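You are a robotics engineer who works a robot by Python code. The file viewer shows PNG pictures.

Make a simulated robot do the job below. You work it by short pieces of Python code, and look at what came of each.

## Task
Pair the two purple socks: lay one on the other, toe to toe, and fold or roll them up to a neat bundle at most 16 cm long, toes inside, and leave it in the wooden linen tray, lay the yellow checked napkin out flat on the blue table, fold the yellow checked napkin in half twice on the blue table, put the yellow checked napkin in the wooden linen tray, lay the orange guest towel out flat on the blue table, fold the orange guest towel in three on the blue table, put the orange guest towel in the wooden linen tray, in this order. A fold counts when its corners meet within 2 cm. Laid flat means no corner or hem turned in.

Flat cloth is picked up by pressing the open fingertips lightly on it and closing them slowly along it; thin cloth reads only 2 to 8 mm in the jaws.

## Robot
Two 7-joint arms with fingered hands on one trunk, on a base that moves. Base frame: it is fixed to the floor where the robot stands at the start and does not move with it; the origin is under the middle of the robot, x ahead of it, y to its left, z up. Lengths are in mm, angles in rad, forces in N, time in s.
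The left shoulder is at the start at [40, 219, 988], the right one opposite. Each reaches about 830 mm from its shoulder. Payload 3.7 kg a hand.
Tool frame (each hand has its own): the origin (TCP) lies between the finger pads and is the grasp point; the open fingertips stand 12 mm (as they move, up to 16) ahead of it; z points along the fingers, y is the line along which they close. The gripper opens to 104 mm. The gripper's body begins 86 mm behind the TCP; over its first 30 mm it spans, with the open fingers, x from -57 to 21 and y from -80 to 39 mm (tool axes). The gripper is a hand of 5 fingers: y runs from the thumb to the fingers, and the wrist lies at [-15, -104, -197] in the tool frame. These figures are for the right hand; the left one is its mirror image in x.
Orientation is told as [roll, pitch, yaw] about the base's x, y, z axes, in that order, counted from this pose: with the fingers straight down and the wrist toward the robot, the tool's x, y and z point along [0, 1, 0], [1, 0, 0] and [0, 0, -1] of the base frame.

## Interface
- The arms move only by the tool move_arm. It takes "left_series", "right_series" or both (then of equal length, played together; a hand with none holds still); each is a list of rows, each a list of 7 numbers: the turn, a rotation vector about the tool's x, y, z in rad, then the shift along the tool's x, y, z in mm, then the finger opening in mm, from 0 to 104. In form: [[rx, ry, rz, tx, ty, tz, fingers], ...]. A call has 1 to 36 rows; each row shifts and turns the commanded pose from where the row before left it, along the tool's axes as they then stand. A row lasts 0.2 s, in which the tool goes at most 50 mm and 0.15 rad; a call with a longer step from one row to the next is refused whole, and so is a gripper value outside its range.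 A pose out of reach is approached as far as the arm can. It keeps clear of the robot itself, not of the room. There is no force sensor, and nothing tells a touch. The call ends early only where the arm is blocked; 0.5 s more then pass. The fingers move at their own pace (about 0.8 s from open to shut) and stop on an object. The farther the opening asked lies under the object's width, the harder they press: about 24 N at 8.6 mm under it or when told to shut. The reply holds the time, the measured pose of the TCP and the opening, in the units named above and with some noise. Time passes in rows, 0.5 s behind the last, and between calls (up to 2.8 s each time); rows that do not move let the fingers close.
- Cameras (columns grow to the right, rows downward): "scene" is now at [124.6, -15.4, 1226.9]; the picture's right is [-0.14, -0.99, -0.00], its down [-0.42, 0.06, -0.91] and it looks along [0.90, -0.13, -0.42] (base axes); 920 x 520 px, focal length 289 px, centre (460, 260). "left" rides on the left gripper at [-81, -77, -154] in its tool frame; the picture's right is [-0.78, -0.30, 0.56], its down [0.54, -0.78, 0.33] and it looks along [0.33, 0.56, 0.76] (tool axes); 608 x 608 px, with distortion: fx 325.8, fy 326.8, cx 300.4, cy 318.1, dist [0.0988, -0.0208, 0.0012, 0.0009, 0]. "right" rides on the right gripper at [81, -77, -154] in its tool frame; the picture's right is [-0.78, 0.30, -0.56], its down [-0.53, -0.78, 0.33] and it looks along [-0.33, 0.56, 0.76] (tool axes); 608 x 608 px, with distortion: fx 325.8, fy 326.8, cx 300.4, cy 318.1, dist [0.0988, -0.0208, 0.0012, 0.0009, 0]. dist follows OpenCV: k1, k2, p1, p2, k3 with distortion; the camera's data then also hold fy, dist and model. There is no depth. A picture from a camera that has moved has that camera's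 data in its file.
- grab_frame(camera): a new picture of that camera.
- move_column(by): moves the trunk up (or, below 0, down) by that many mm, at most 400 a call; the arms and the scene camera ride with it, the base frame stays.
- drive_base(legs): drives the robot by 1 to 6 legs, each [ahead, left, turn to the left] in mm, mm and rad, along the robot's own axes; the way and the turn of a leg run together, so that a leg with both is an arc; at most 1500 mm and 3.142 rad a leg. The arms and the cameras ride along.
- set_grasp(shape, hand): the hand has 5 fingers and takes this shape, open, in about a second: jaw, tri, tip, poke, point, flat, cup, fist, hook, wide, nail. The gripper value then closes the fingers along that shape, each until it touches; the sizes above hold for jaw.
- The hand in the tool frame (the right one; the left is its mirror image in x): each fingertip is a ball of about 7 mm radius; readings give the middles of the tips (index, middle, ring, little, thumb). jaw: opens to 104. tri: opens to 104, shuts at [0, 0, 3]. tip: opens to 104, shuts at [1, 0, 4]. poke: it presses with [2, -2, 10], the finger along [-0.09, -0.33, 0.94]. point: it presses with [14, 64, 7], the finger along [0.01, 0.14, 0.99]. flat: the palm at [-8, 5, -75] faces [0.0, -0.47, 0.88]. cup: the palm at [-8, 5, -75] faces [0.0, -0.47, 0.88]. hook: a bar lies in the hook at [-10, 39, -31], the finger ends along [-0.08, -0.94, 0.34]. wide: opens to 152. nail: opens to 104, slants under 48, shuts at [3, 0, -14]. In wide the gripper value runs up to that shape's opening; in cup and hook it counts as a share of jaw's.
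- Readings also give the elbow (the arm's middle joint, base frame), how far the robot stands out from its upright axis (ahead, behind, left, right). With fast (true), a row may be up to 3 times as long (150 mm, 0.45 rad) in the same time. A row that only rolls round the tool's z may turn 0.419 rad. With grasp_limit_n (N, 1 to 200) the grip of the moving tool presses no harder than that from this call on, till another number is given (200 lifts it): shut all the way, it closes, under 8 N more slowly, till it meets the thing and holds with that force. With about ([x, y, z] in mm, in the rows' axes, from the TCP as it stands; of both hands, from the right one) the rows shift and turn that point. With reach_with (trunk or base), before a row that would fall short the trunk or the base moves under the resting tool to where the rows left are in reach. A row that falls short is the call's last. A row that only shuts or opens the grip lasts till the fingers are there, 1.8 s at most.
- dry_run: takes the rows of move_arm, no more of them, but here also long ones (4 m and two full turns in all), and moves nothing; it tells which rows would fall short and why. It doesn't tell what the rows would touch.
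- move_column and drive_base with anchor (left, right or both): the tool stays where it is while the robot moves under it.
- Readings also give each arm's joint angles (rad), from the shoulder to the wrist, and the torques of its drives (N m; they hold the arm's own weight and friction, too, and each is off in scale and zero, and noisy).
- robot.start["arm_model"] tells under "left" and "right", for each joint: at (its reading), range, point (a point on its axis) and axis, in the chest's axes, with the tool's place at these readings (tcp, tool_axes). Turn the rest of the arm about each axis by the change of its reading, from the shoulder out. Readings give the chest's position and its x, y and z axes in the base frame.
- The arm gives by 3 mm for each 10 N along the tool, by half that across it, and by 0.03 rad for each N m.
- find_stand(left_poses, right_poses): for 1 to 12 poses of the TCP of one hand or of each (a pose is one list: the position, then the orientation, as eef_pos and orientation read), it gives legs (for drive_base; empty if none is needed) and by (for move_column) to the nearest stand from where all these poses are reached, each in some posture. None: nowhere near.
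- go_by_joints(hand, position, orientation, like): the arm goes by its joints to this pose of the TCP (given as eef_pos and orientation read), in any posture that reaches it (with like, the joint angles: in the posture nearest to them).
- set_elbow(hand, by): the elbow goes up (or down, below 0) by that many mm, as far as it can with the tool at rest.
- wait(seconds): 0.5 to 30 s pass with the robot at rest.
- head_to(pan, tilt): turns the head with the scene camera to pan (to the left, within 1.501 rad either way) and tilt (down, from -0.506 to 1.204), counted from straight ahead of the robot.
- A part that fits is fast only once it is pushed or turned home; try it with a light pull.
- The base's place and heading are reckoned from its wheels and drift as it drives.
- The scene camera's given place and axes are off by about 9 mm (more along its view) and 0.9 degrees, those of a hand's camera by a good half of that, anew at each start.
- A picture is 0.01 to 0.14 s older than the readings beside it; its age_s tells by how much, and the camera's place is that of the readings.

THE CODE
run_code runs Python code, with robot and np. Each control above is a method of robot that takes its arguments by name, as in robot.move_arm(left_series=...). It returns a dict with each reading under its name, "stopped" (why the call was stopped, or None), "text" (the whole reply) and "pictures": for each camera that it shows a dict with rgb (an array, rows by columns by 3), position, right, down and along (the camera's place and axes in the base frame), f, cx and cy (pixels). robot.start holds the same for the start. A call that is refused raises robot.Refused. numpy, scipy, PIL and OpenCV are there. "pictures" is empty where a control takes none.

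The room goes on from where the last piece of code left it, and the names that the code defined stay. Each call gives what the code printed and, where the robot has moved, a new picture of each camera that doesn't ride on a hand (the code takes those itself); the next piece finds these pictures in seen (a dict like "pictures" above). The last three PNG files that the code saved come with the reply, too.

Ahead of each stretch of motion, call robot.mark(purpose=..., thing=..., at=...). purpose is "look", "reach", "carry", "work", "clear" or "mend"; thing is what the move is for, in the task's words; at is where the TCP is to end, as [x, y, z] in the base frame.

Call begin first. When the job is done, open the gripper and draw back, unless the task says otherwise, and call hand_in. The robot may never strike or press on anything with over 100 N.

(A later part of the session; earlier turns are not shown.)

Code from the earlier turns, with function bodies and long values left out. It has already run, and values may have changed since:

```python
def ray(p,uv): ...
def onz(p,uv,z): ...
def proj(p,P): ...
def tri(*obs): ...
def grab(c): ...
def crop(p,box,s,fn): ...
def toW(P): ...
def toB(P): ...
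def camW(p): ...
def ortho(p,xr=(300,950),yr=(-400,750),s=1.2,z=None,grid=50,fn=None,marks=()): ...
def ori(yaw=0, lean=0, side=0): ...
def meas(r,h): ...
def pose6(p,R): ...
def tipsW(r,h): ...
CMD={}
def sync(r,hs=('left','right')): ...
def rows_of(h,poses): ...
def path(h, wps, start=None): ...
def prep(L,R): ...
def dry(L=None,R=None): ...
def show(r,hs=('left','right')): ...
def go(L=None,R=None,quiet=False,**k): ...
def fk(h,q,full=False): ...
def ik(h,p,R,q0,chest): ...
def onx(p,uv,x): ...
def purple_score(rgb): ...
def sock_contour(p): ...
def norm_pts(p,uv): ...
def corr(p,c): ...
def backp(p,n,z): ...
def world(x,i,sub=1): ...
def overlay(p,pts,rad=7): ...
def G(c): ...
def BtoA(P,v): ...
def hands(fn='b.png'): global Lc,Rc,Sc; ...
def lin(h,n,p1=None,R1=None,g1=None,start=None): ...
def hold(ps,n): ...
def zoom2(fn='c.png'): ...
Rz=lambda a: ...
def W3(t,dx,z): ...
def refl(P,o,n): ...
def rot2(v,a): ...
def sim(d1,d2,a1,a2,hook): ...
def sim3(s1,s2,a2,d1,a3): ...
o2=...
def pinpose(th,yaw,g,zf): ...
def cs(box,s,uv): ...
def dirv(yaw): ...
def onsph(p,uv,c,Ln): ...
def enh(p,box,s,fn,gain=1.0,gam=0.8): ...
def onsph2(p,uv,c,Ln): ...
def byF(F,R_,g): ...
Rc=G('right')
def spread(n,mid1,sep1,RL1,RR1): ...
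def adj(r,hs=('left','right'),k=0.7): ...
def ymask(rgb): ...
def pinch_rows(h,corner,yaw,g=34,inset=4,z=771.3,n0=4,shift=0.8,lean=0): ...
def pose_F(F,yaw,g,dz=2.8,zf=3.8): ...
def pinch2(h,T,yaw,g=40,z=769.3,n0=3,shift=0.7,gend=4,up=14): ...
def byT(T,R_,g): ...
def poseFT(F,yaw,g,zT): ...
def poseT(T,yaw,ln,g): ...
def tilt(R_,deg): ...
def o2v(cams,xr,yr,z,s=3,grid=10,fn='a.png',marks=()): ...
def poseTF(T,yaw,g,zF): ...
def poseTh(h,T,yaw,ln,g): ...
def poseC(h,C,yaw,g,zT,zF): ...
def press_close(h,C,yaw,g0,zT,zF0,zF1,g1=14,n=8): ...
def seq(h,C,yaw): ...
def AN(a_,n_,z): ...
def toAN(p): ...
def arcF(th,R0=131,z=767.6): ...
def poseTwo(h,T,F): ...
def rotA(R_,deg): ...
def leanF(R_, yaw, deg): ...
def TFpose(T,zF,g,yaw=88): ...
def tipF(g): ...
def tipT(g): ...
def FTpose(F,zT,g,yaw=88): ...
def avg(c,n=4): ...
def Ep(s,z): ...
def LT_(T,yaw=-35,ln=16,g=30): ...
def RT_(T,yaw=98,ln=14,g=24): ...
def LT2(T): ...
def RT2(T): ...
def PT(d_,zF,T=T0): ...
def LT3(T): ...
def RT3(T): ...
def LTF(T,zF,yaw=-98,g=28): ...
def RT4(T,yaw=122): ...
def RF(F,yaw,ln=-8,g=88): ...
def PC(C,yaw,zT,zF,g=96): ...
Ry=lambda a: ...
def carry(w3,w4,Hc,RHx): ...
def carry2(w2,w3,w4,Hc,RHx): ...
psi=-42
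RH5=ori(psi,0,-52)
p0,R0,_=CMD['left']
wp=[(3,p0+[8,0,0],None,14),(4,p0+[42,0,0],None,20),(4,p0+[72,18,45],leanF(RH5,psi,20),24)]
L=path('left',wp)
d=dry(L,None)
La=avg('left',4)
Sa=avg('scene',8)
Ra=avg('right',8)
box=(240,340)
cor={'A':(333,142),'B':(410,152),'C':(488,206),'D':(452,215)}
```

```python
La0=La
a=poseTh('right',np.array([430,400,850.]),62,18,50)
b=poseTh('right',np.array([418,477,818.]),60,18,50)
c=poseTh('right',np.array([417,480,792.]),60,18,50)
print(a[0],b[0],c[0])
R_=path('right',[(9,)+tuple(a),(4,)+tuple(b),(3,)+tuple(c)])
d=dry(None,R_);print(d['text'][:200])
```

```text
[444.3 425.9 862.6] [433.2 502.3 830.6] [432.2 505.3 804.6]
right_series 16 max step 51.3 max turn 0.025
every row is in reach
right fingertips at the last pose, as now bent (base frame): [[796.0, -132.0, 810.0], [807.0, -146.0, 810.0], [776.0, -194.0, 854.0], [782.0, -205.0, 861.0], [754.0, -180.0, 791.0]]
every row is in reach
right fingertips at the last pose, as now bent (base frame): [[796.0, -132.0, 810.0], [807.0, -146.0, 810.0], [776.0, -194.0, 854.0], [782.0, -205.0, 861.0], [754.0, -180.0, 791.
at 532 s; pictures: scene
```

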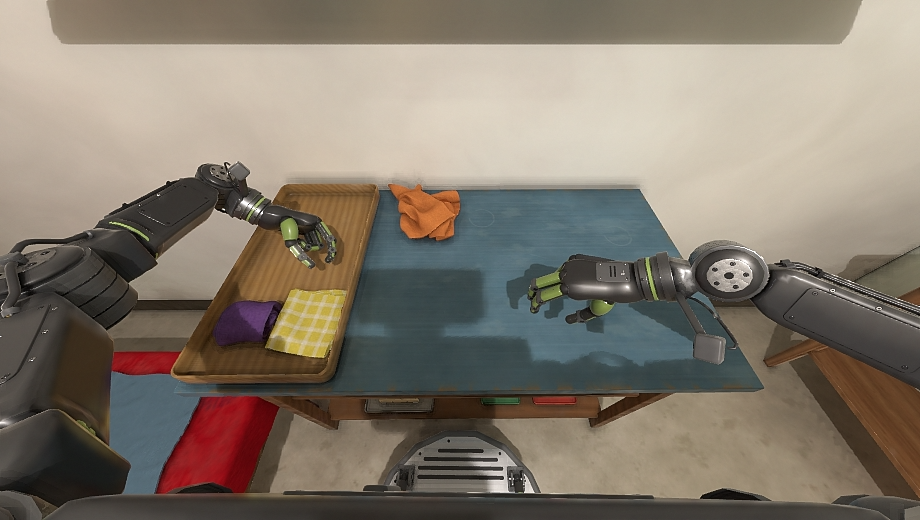

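```python
R_=path('right',[(10,)+tuple(a),(4,)+tuple(b),(3,)+tuple(c)])
robot.mark(purpose='mend',thing='yellow checked napkin',at=list(toB(c[0])))
r=go(None,R_)
print(tipsW(r,'right'))
hands()
La=avg('left',3)
enh(La,(300,360,560,608),4,'a.png',1.2)
enh(Rc,(200,300,480,580),4,'c.png',1.4)
```

```text
t 536.5
right at [432.7 505.2 804.2] err [ 0.5 -0.2 -0.4] rot err(mrad) [-4.   3.4  4.1] w 50.3 cmd 50.0 tipz [809.6 810.1 855.  861.2 791.6]
    q [0.859, -0.211, -1.566, 1.609, 0.202, -1.028, 0.85] tau [9.12, -5.79, 6.68, 3.89, -0.64, 0.5, 0.02]
[[440.9 537.4 809.6]
 [456.3 528.2 810.1]
 [443.2 472.3 855. ]
 [450.9 463.3 861.2]
 [417.4 478.9 791.6]]
at 537 s; pictures: scene, b.png, a.png, c.png
```

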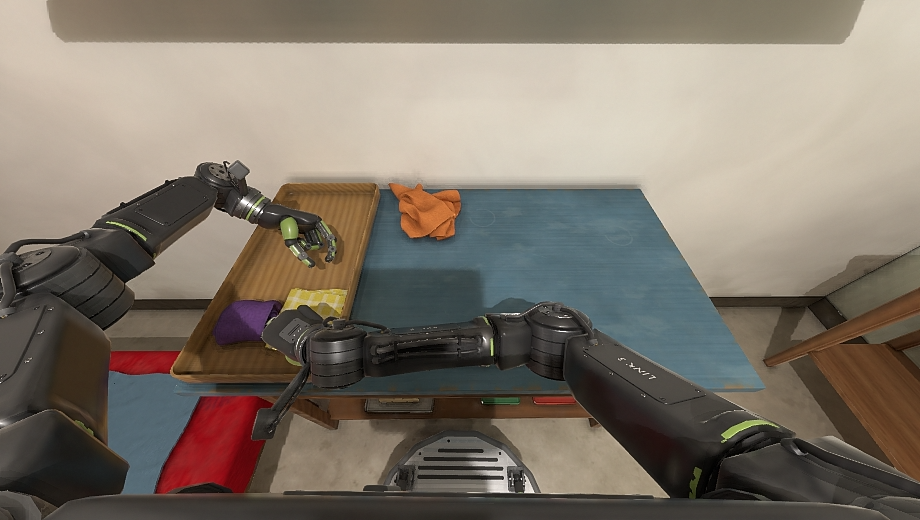

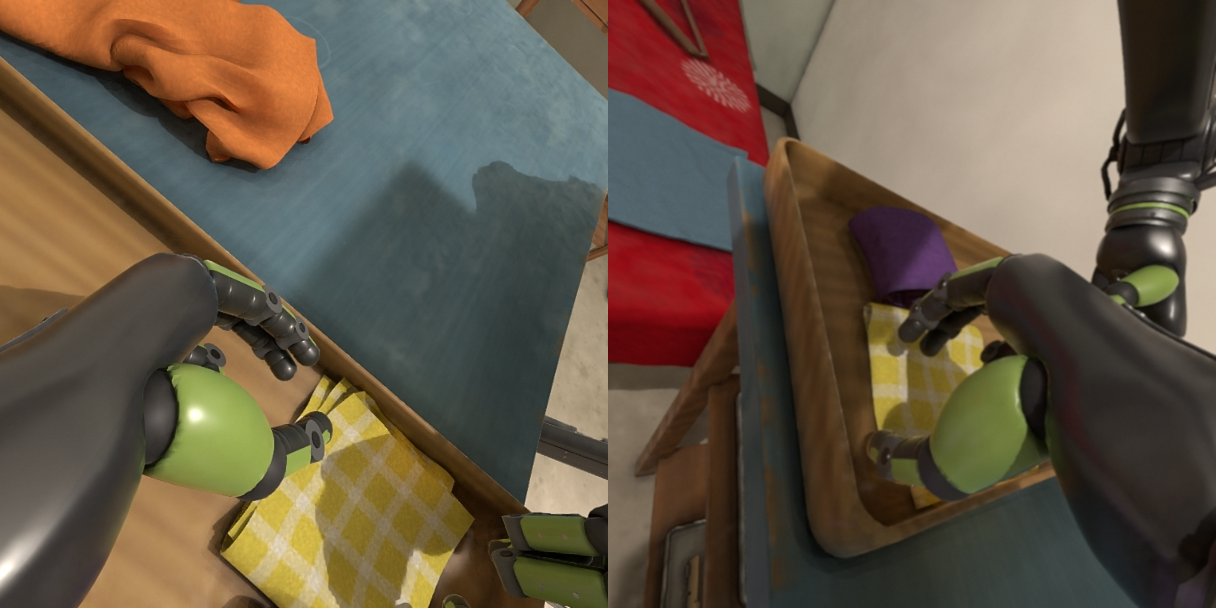

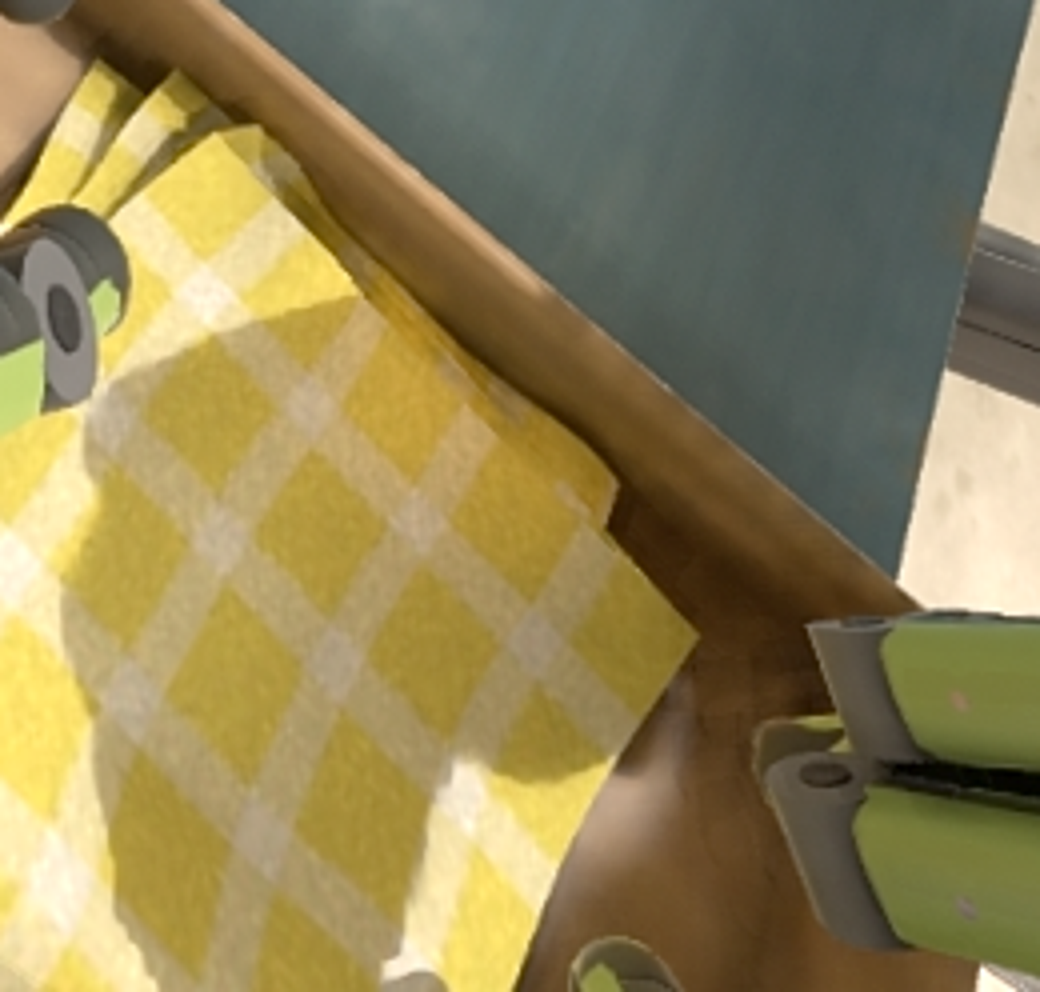

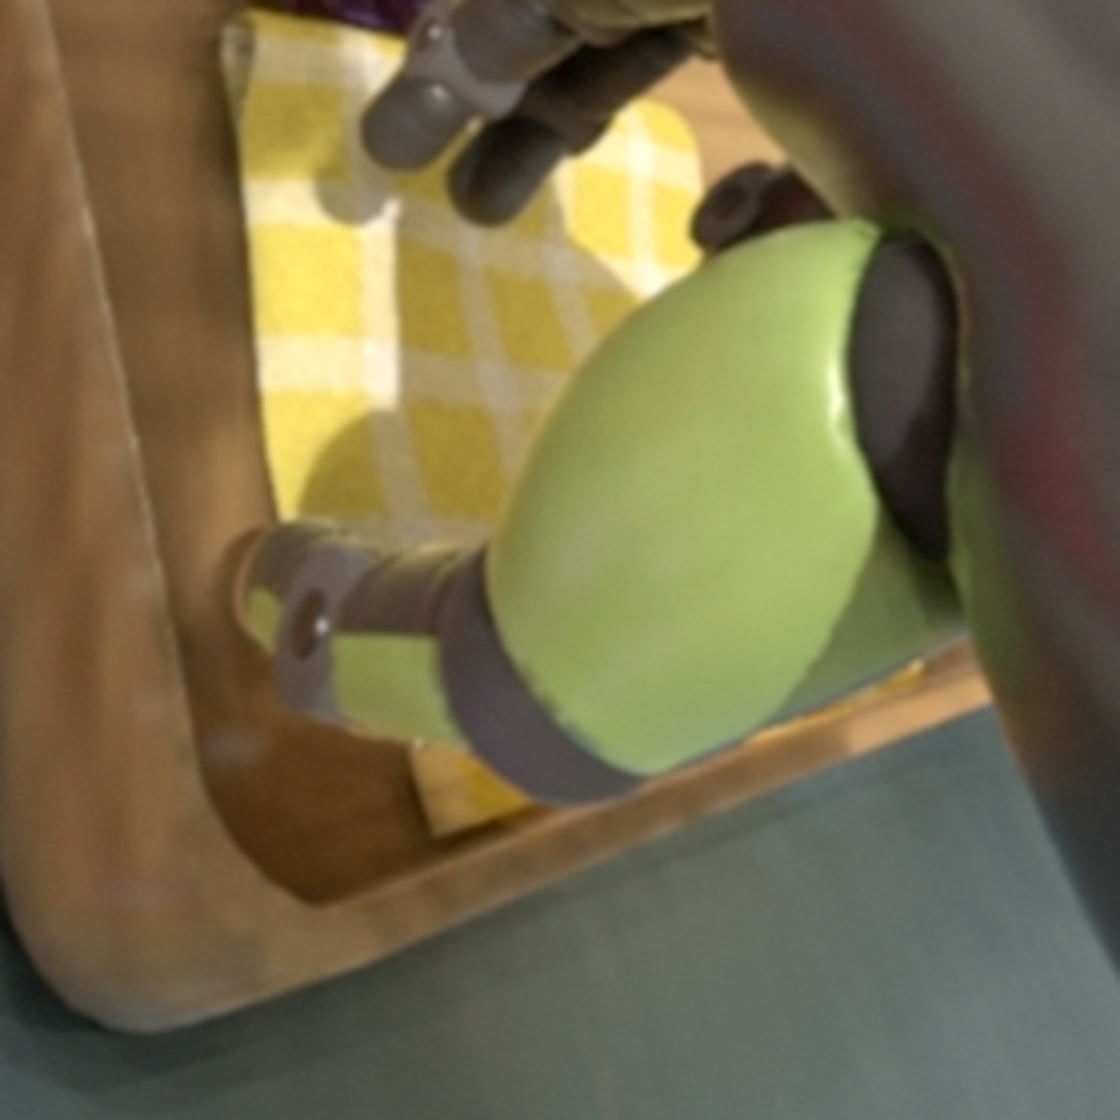

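```python
T=tipsW(r,'right')[4]
print(proj(La,T),cs((300,360),4,(625,985)))
print(proj(Rc,T),cs((200,300),4,(275,590)))
for z in (768,772,776,780):
    print(z,[np.round(onz(La,cs((300,360),4,uv),z)[:2],1) for uv in [(698,632),(600,785),(545,905)]],[np.round(onz(Rc,cs((200,300),4,uv),z)[:2],1) for uv in [(277,520),(258,370)]])
print('lower corner',tri((La,cs((300,360),4,(618,485))),(Rc,cs((200,300),4,(435,836)))))
o2([La,Rc],(380,520),(430,560),772,s=5,fn='a.png',marks=[T])
```

```text
[[501. 555.]] (456.25, 606.25)
[[277.4 442.8]] (268.75, 447.5)
768 [array([422.5, 461.6]), array([433. , 497.3]), array([436.5, 519.5])] [array([433.2, 492.6]), array([436.3, 516.4])]
772 [array([426.3, 463.2]), array([436.5, 498.4]), array([439.9, 520.2])] [array([429.9, 491.4]), array([433. , 514.6])]
776 [array([430. , 464.9]), array([440. , 499.4]), array([443.4, 520.9])] [array([426.7, 490.2]), array([429.7, 512.8])]
780 [array([433.7, 466.5]), array([443.6, 500.5]), array([446.9, 521.6])] [array([423.5, 489. ]), array([426.4, 511. ])]
lower corner (array([448. , 448.7, 767.5]), [0.2, 0.2])
at 537 s; pictures: a.png
```

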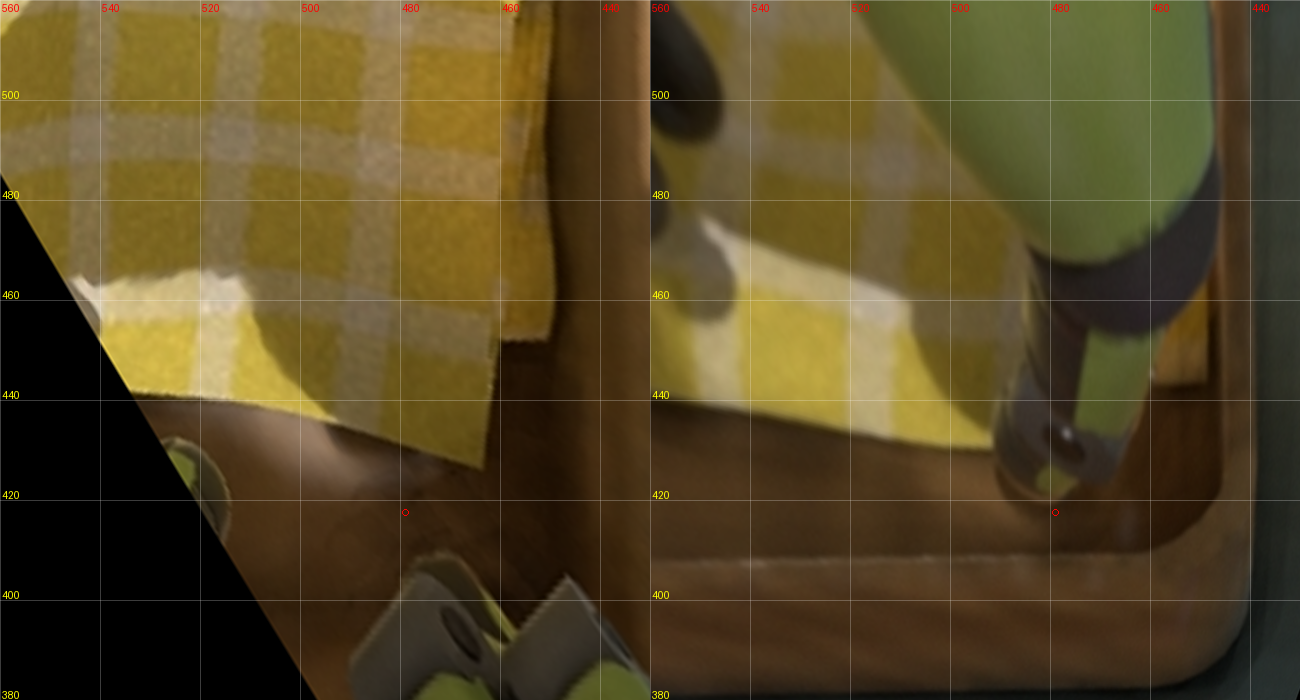

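```python
w1=poseTh('right',np.array([417,480,773.7]),60,18,50)
w2=poseTh('right',np.array([441,480,773.5]),60,18,50)
R_=path('right',[(3,)+tuple(w1)]);R_+=path('right',[(7,)+tuple(w2)],start=R_[-1])
robot.mark(purpose='mend',thing='yellow checked napkin',at=list(toB(w2[0])))
r=go(None,R_)
print(tipsW(r,'right'))
hands()
La=avg('left',3)
enh(La,(300,360,560,608),4,'a.png',1.2)
enh(Rc,(200,300,480,580),4,'c.png',1.4)
```

```text
t 539.0
right at [456.2 504.6 786.3] err [-0.  -0.7  0.2] rot err(mrad) [-3.9  5.5  4.7] w 49.8 cmd 50.0 tipz [791.7 792.2 837.1 843.3 773.9]
    q [0.86, -0.201, -1.555, 1.522, 0.227, -0.934, 0.815] tau [8.7, -4.74, 5.4, 2.53, -0.63, 0.28, -0.14]
[[464.4 536.9 791.7]
 [479.8 527.6 792.2]
 [466.9 471.8 837.1]
 [474.5 462.7 843.3]
 [441.9 478.8 773.9]]
at 539 s; pictures: scene, b.png, a.png, c.png
```

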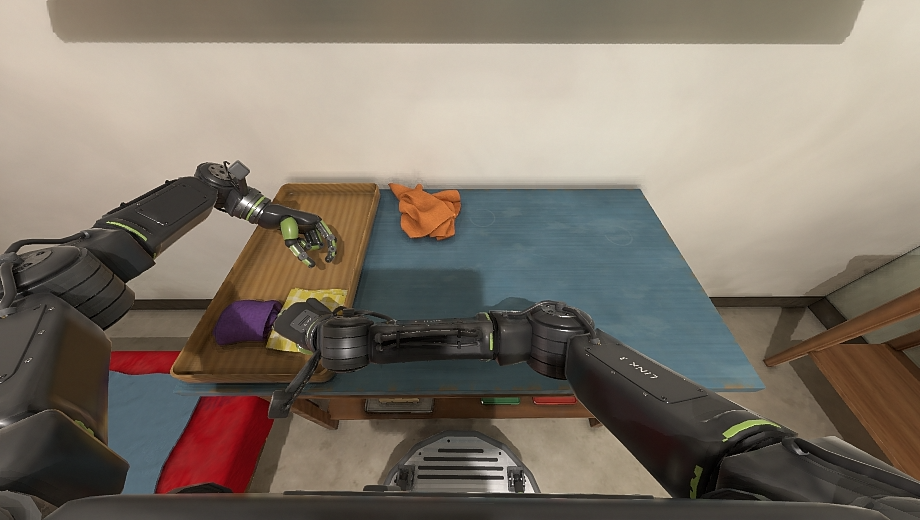

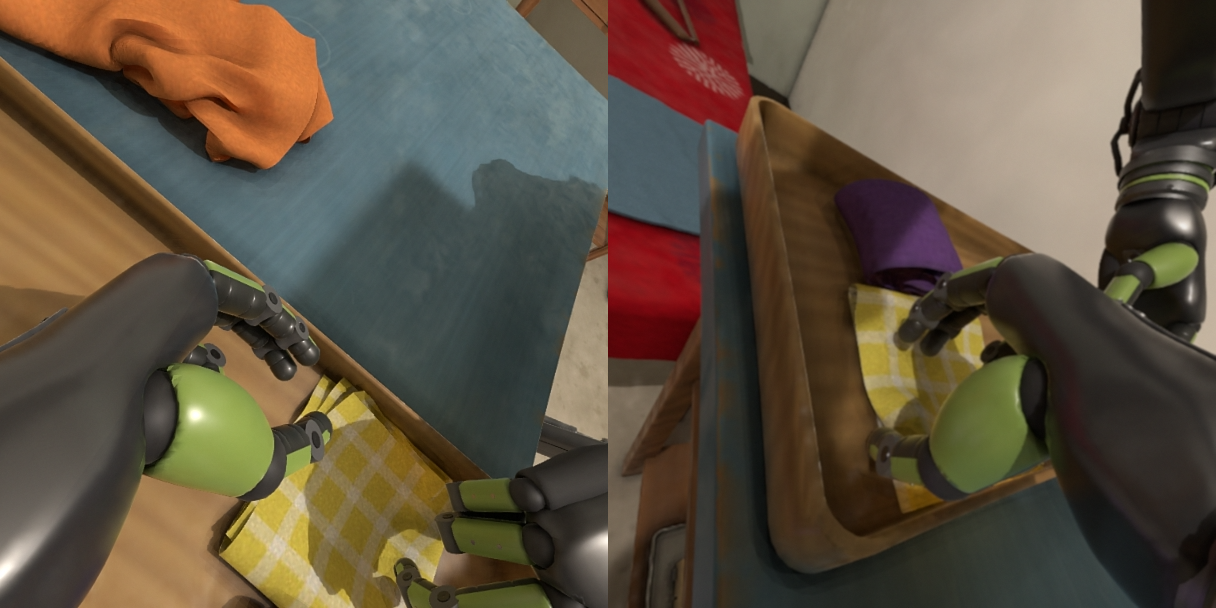

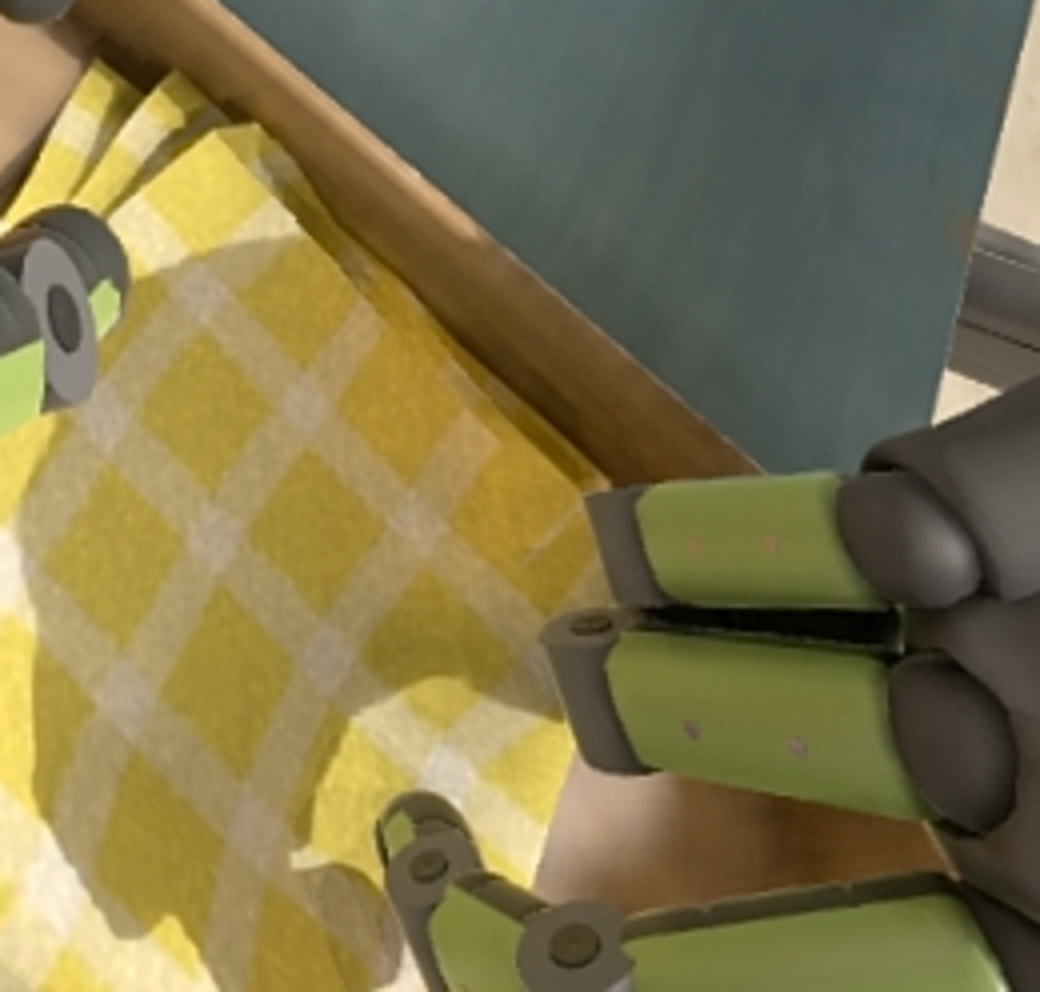

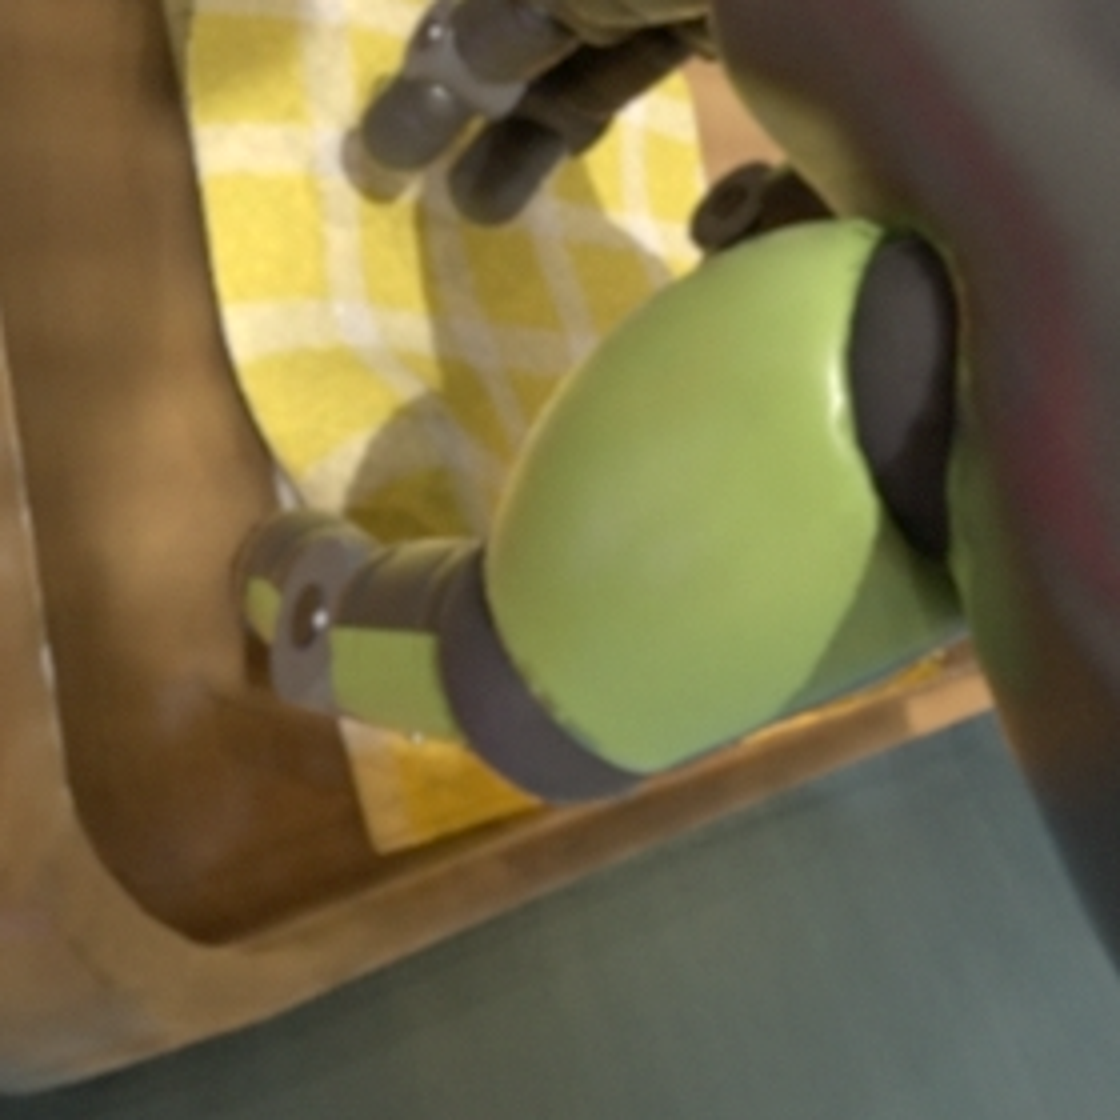

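```python
Ra=avg('right',4)
o2([La,Ra],(420,600),(435,595),775,s=5,fn='a.png',marks=list(tipsW(r,'right')[[0,1,4]]))
for g in (0,10,20,30,50,70,90,104): print(g,tipF(g),tipT(g))
```

```text
0 [0.5 7.  3.9] [ 0.5 -7.   3.9]
10 [ 0.5 12.   4. ] [  0.5 -12.    3.7]
20 [ 0.5 17.   4.2] [  0.5 -17.    3.4]
30 [ 0.5 22.   4.3] [  0.5 -22.    3.2]
50 [ 0.5 32.   3.9] [  0.5 -32.    2.8]
70 [ 0.5 42.   3.7] [  0.5 -42.    2.5]
90 [ 0.5 52.   3.5] [  0.5 -52.    2.2]
104 [ 0.5 59.   3.4] [  0.5 -59.    2. ]
at 539 s; pictures: a.png
```

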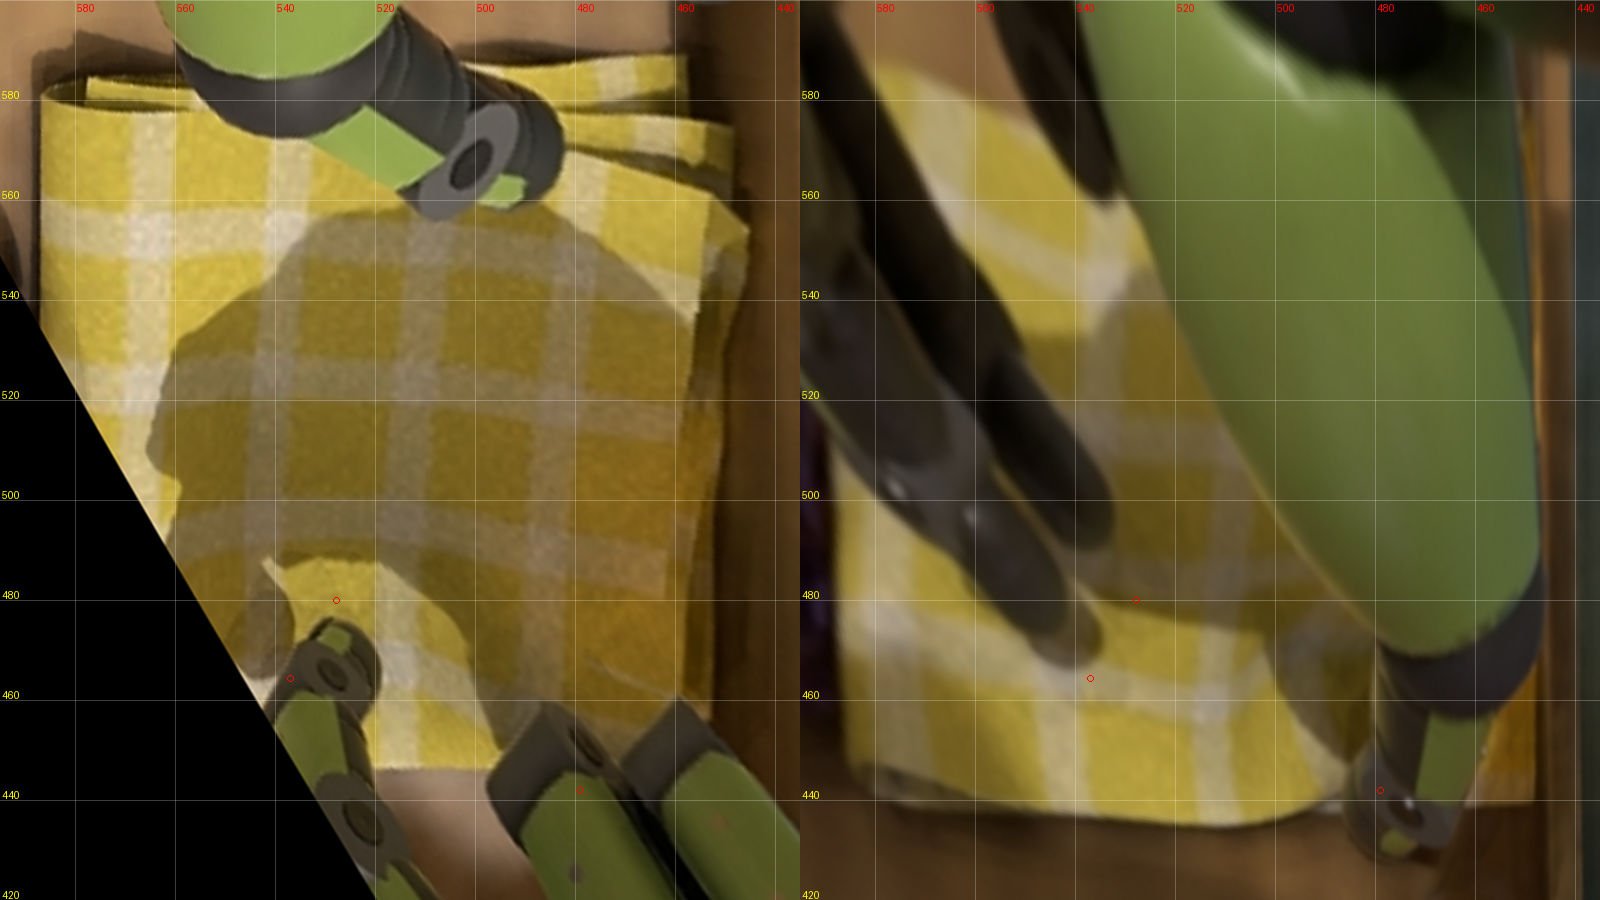

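```python
yw=12
h1=poseTh('right',np.array([436,479,800.]),50,18,40)
h2=poseTF(np.array([428,478,806.]),yw,0,811.5)
R1=path('right',[(3,)+tuple(h1),(6,)+tuple(h2)])
l1=poseTF(np.array([438,478,773.5]),yw,0,779)
R2=path('right',[(4,)+tuple(l1)],start=R1[-1])
R3=[poseTF(np.array([440,478,773.5]),yw*(1-g/104),g,779.5) for g in np.linspace(8,104,13)]
d=dry(None,R1+R2+R3);print(d['text'][:400])
```

```text
right_series 26 max step 11.5 max turn 0.115
right hand would fall short: row 6, 7, 8, 9, 14, 15, 17, 18, 19, 20, 21, 22, 23, 24, 25, 26 (row 6: the arm would meet the robot's body; short by 5.0 mm and 0.105 rad; no clear posture reaches the last pose from here; it does with the base 0.0 mm ahead and 100.0 to the left; it does with the tool turned by [0.471, 0.227, 0.017] rad about the base axes; with reach_with the robot looks for a place from which the rows are in reach)
right fingertips at the last pose, as now bent (base frame): [[865.0, -210.0, 777.0], [859.0, -227.0, 777.0], [814.0, -228.0, 833.0], [808.0, -238.0, 840.0], [801.0, -197.0, 774.0]]
right hand would fall short: row 6, 7, 8, 9, 14, 15, 17, 18, 19, 20, 21, 22, 23, 24, 25, 26 (row 6: the arm would meet the robot's body; short by 5.0 mm and 0.105 rad; no clear posture reaches the last pose from here; it does with the base 0.0 mm ahead and 100.0 to the left; it does with the tool turned by [0.471, 0.227, 0.017] rad about the base axes; with reach_with the robot looks for a place f
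at 539 s; pictures: scene
```

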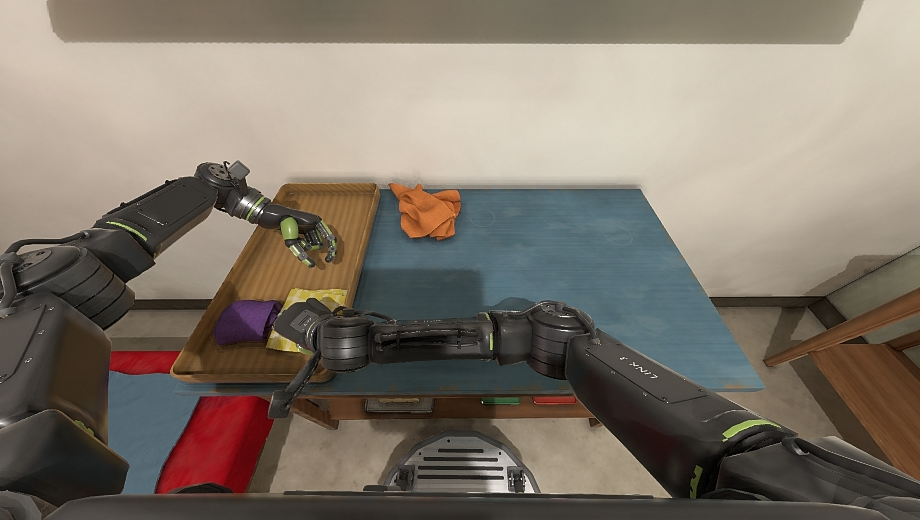

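```python
def poseTFs(h,T,yaw,g,zF,side=0):
    a=tipF(g);b=tipT(g)*([-1,1,1] if h=='left' else [1,1,1])
    ln=np.degrees(np.arcsin(np.clip((zF-T[2]+(a[2]-b[2]))/(14+g),-.6,.6)));R_=ori(yaw,ln,side)
    return np.array(T,float)-R_@b,R_,g
for yw,sd in [(0,0),(0,-8),(-5,-15)]:
    rr=[(3,)+tuple(poseTh('right',np.array([436,476,812.]),60,18,50)),(7,np.array([500,260,880.]),ori(70,18),50)]
    RR=path('right',rr)
    h2=poseTFs('left',np.array([430,475,808.]),yw,0,813.5,sd)
    L1=hold('left',3)+path('left',[(7,np.array([530,490,850.]),ori(-25,5,-25),10),(6,)+tuple(h2)])
    l1=poseTFs('left',np.array([438,475,773.5]),yw,0,779,sd)
    L2=path('left',[(4,)+tuple(l1)],start=L1[-1])
    L3=[poseTFs('left',np.array([440,475,773.5]),yw,g,779.5,sd) for g in np.linspace(8,104,13)]
    d=dry(L1+L2+L3,RR);print(yw,sd,d['text'][:400])
```

```text
Traceback (most recent call last):
  File "code228", line 13, in <module>
    d=dry(L1+L2+L3,RR);print(yw,sd,d['text'][:400])
  File "code8", line 43, in dry
    kw,PP=prep(L,R)
          ~~~~^^^^^
  File "code8", line 40, in prep
    ps=list(ps)+[ps[-1]]*(n-len(ps));PP[h]=ps;kw[h+'_series']=rows_of(h,ps)
                                                              ~~~~~~~^^^^^^
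  File "code8", line 19, in rows_of
    for p,R,g in poses:
        ^^^^^
ValueError: not enough values to unpack (expected 3, got 1)
at 539 s; pictures: none, as the robot has not moved
```

```python
for yw,sd in [(0,0),(0,-8),(-5,-15)]:
    rr=[(3,)+tuple(poseTh('right',np.array([436,476,812.]),60,18,50)),(7,np.array([500,260,880.]),ori(70,18),50)]
    RR=path('right',rr)
    h2=poseTFs('left',np.array([430,475,808.]),yw,0,813.5,sd)
    L1=[CMD['left']]*3+path('left',[(7,np.array([530,490,850.]),ori(-25,5,-25),10),(6,)+tuple(h2)])
    l1=poseTFs('left',np.array([438,475,773.5]),yw,0,779,sd)
    L2=path('left',[(4,)+tuple(l1)],start=L1[-1])
    L3=[poseTFs('left',np.array([440,475,773.5]),yw,g,779.5,sd) for g in np.linspace(8,104,13)]
    d=dry(L1+L2+L3,RR);print(yw,sd,'short' in d['text'])
```

```text
left_series 33 max step 20.8 max turn 0.126
right_series 33 max step 49.2 max turn 0.025
left hand would fall short: row 15, 16 (row 15: joint 4 at its end (1 is at the shoulder); short by 12.0 mm and 0.087 rad; another posture of the arm reaches the last pose; with reach_with the robot looks for a place from which the rows are in reach)
left fingertips at the last pose, as now bent (base frame): [[845.0, -225.0, 775.0], [850.0, -209.0, 775.0], [828.0, -183.0, 832.0], [830.0, -172.0, 839.0], [811.0, -204.0, 774.0]]
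right fingertips at the last pose, as now bent (base frame): [[774.0, -383.0, 886.0], [788.0, -394.0, 886.0], [766.0, -447.0, 931.0], [773.0, -457.0, 937.0], [743.0, -436.0, 868.0]]
0 0 True
left_series 33 max step 20.8 max turn 0.114
right_series 33 max step 49.2 max turn 0.025
left hand would fall short: row 16 (row 16: joint 4 at its end (1 is at the shoulder); short by 8.0 mm and 0.07 rad; another posture of the arm reaches the last pose; with reach_with the robot looks for a place from which the rows are in reach)
left fingertips at the last pose, as now bent (base frame): [[845.0, -225.0, 777.0], [850.0, -209.0, 774.0], [831.0, -175.0, 828.0], [833.0, -164.0, 833.0], [811.0, -204.0, 774.0]]
right fingertips at the last pose, as now bent (base frame): [[774.0, -383.0, 886.0], [788.0, -394.0, 886.0], [766.0, -447.0, 931.0], [773.0, -457.0, 937.0], [743.0, -436.0, 868.0]]
0 -8 True
left_series 33 max step 20.8 max turn 0.114
right_series 33 max step 49.2 max turn 0.025
every row is in reach
left fingertips at the last pose, as now bent (base frame): [[841.0, -231.0, 777.0], [848.0, -216.0, 773.0], [835.0, -175.0, 824.0], [839.0, -163.0, 827.0], [810.0, -207.0, 774.0]]
right fingertips at the last pose, as now bent (base frame): [[774.0, -383.0, 886.0], [788.0, -394.0, 886.0], [766.0, -447.0, 931.0], [773.0, -457.0, 937.0], [743.0, -436.0, 868.0]]
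-5 -15 False
at 539 s; pictures: scene
```

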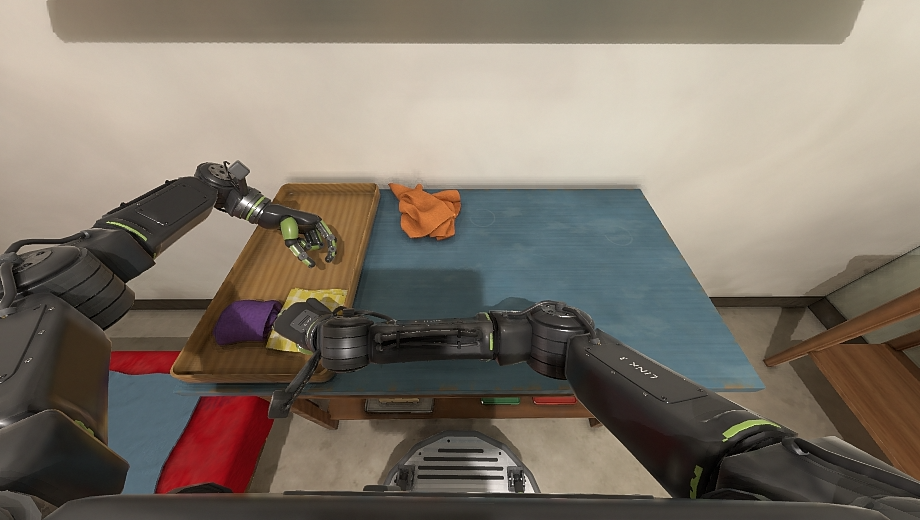

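```python
rr=[(3,)+tuple(poseTh('right',np.array([438,478,812.]),60,18,50)),(6,np.array([490,320,900.]),ori(70,18),50)]
RR=path('right',rr)
robot.mark(purpose='clear',thing='yellow checked napkin',at=list(toB(np.array([490,320,900.]))))
r=go(None,RR)
hands()
La=avg('left',3);Ra=avg('right',3);Sa=avg('scene',4)
enh(La,(300,360,560,608),4,'a.png',1.1)
o2([La,Ra,Sa],(410,600),(435,595),775,s=4,fn='c.png')
```

```text
t 541.4
right at [492.1 321.  901.7] err [2.1 1.  1.7] rot err(mrad) [-7.1  1.6 -1. ] w 50.3 cmd 50.0 tipz [907.  907.6 952.6 958.9 888.9]
    q [1.194, 0.408, -1.431, 2.107, 0.801, -0.878, 0.565] tau [10.87, 0.1, 7.16, 2.19, -0.4, 0.74, 0.03]
at 541 s; pictures: scene, b.png, a.png, c.png
```

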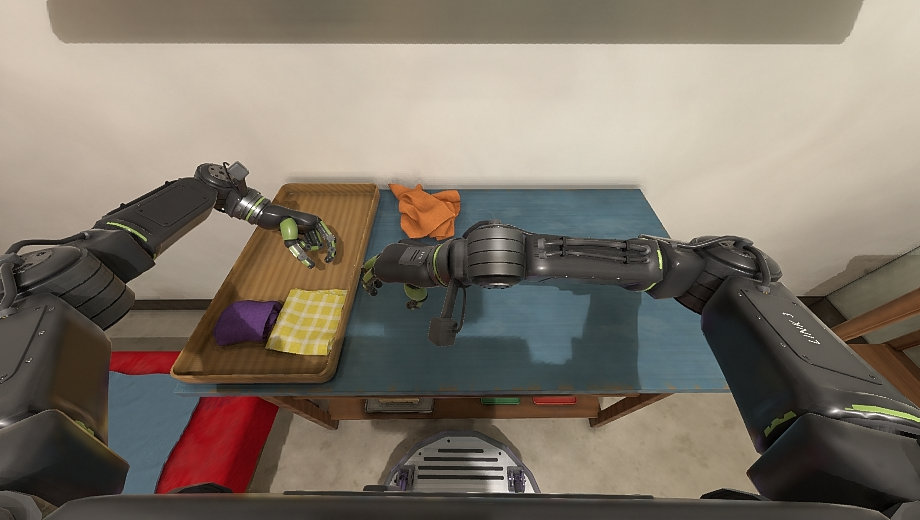

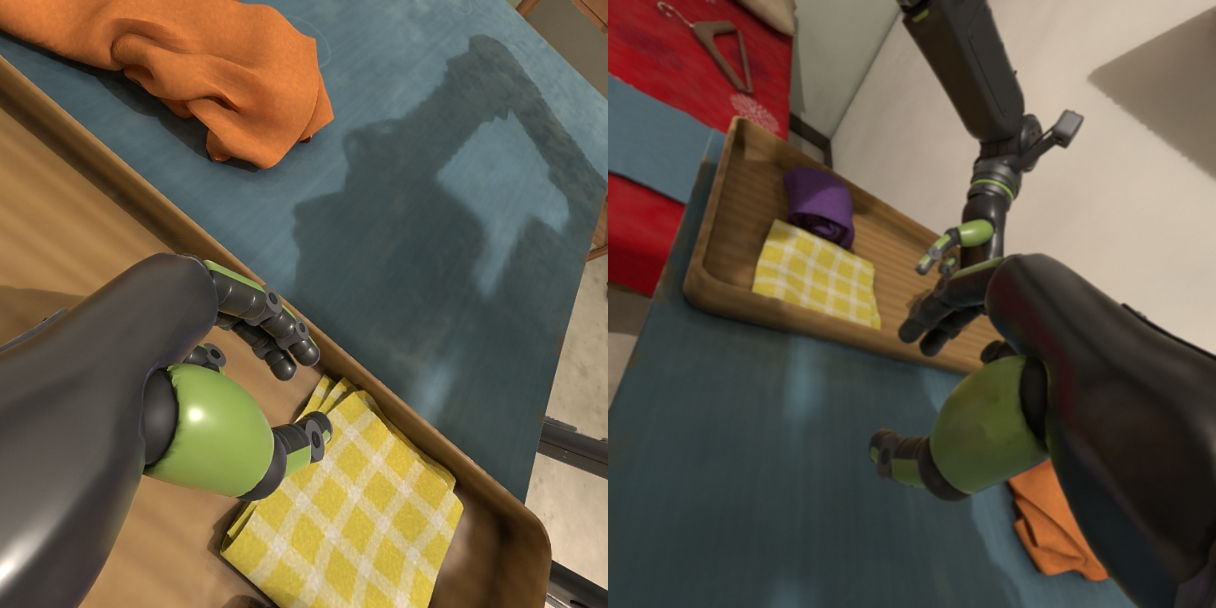

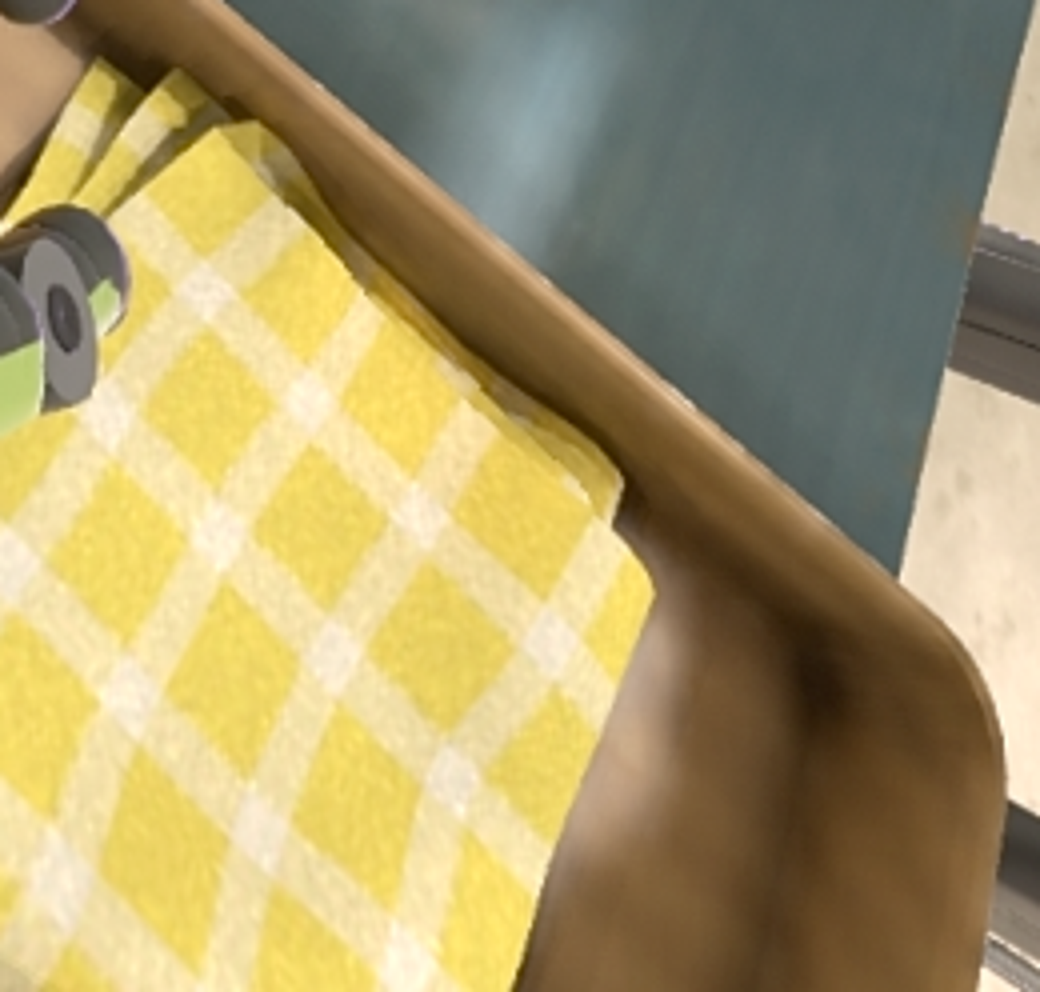

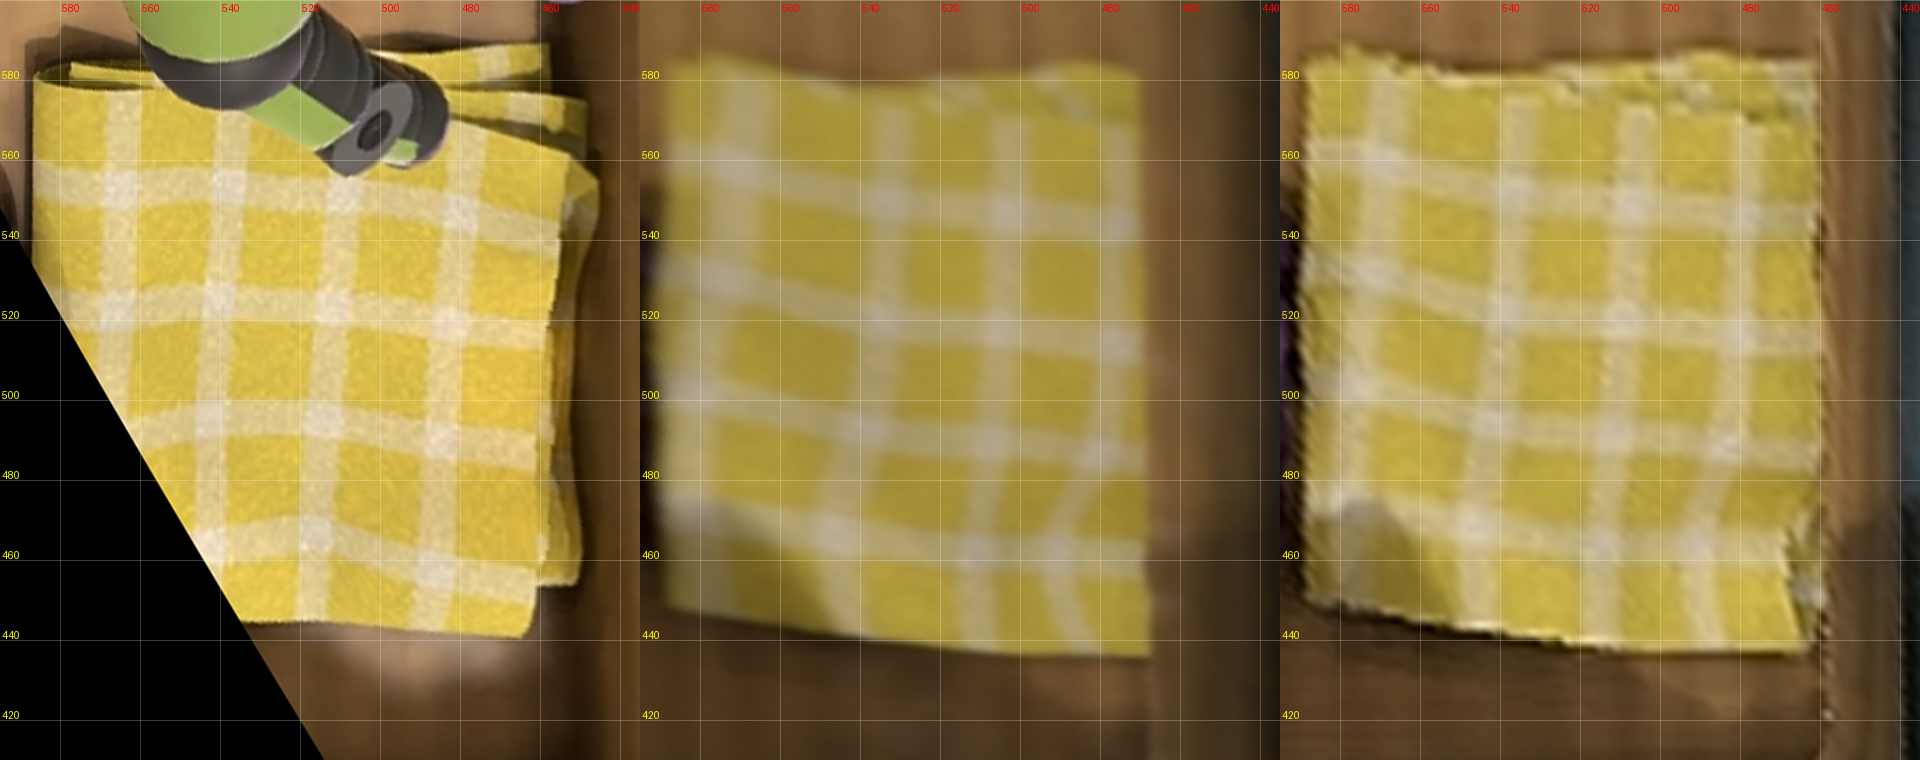

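```python
yw,sd=0,-3
h2=poseTFs('left',np.array([425,476,802.]),yw,0,803.5,sd)
l1=poseTFs('left',np.array([423,476,774.0]),yw,0,779.6,sd)
l2=poseTFs('left',np.array([441,476,773.7]),yw,0,779.8,sd)
L1=path('left',[(6,np.array([520,490,845.]),ori(-22,3,-22),10),(5,)+tuple(h2),(4,)+tuple(l1)])
L2=path('left',[(5,)+tuple(l2)],start=L1[-1])
zf=lambda g:np.interp(g,[0,30,80,104],[779.8,780.5,779.3,779.0])
L3=[poseTFs('left',np.array([441,476,773.7]),yw,g,zf(g),sd) for g in [4,9,15,22,30,38,46,54,62,70,78,86,94,100,104]]
d=dry(L1+L2+L3,None);print('short' in d['text'])
```

```text
left_series 35 max step 24.1 max turn 0.117
left hand would fall short: row 10, 11 (row 10: joint 4 at its end (1 is at the shoulder); short by 5.0 mm and 0.035 rad; another posture of the arm reaches the last pose; with reach_with the robot looks for a place from which the rows are in reach)
left fingertips at the last pose, as now bent (base frame): [[846.0, -224.0, 776.0], [851.0, -208.0, 775.0], [830.0, -179.0, 831.0], [833.0, -168.0, 837.0], [812.0, -203.0, 774.0]]
True
at 541 s; pictures: scene
```

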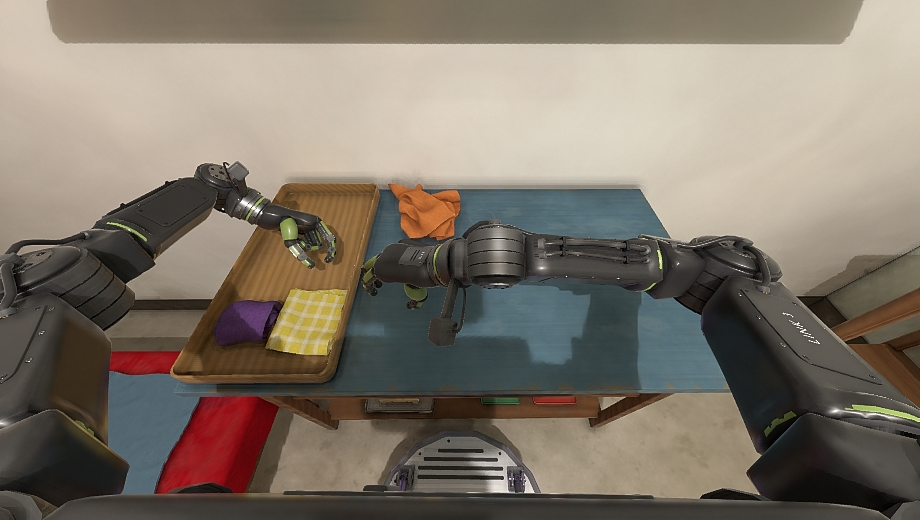

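```python
enh(Sa,(270,205,350,285),10,'a.png',1.2);enh(Ra,(290,200,400,300),9,'b.png',1.3);enh(La,(130,240,350,520),4,'c.png',1.2)
```

```text
at 541 s; pictures: a.png, b.png, c.png
```

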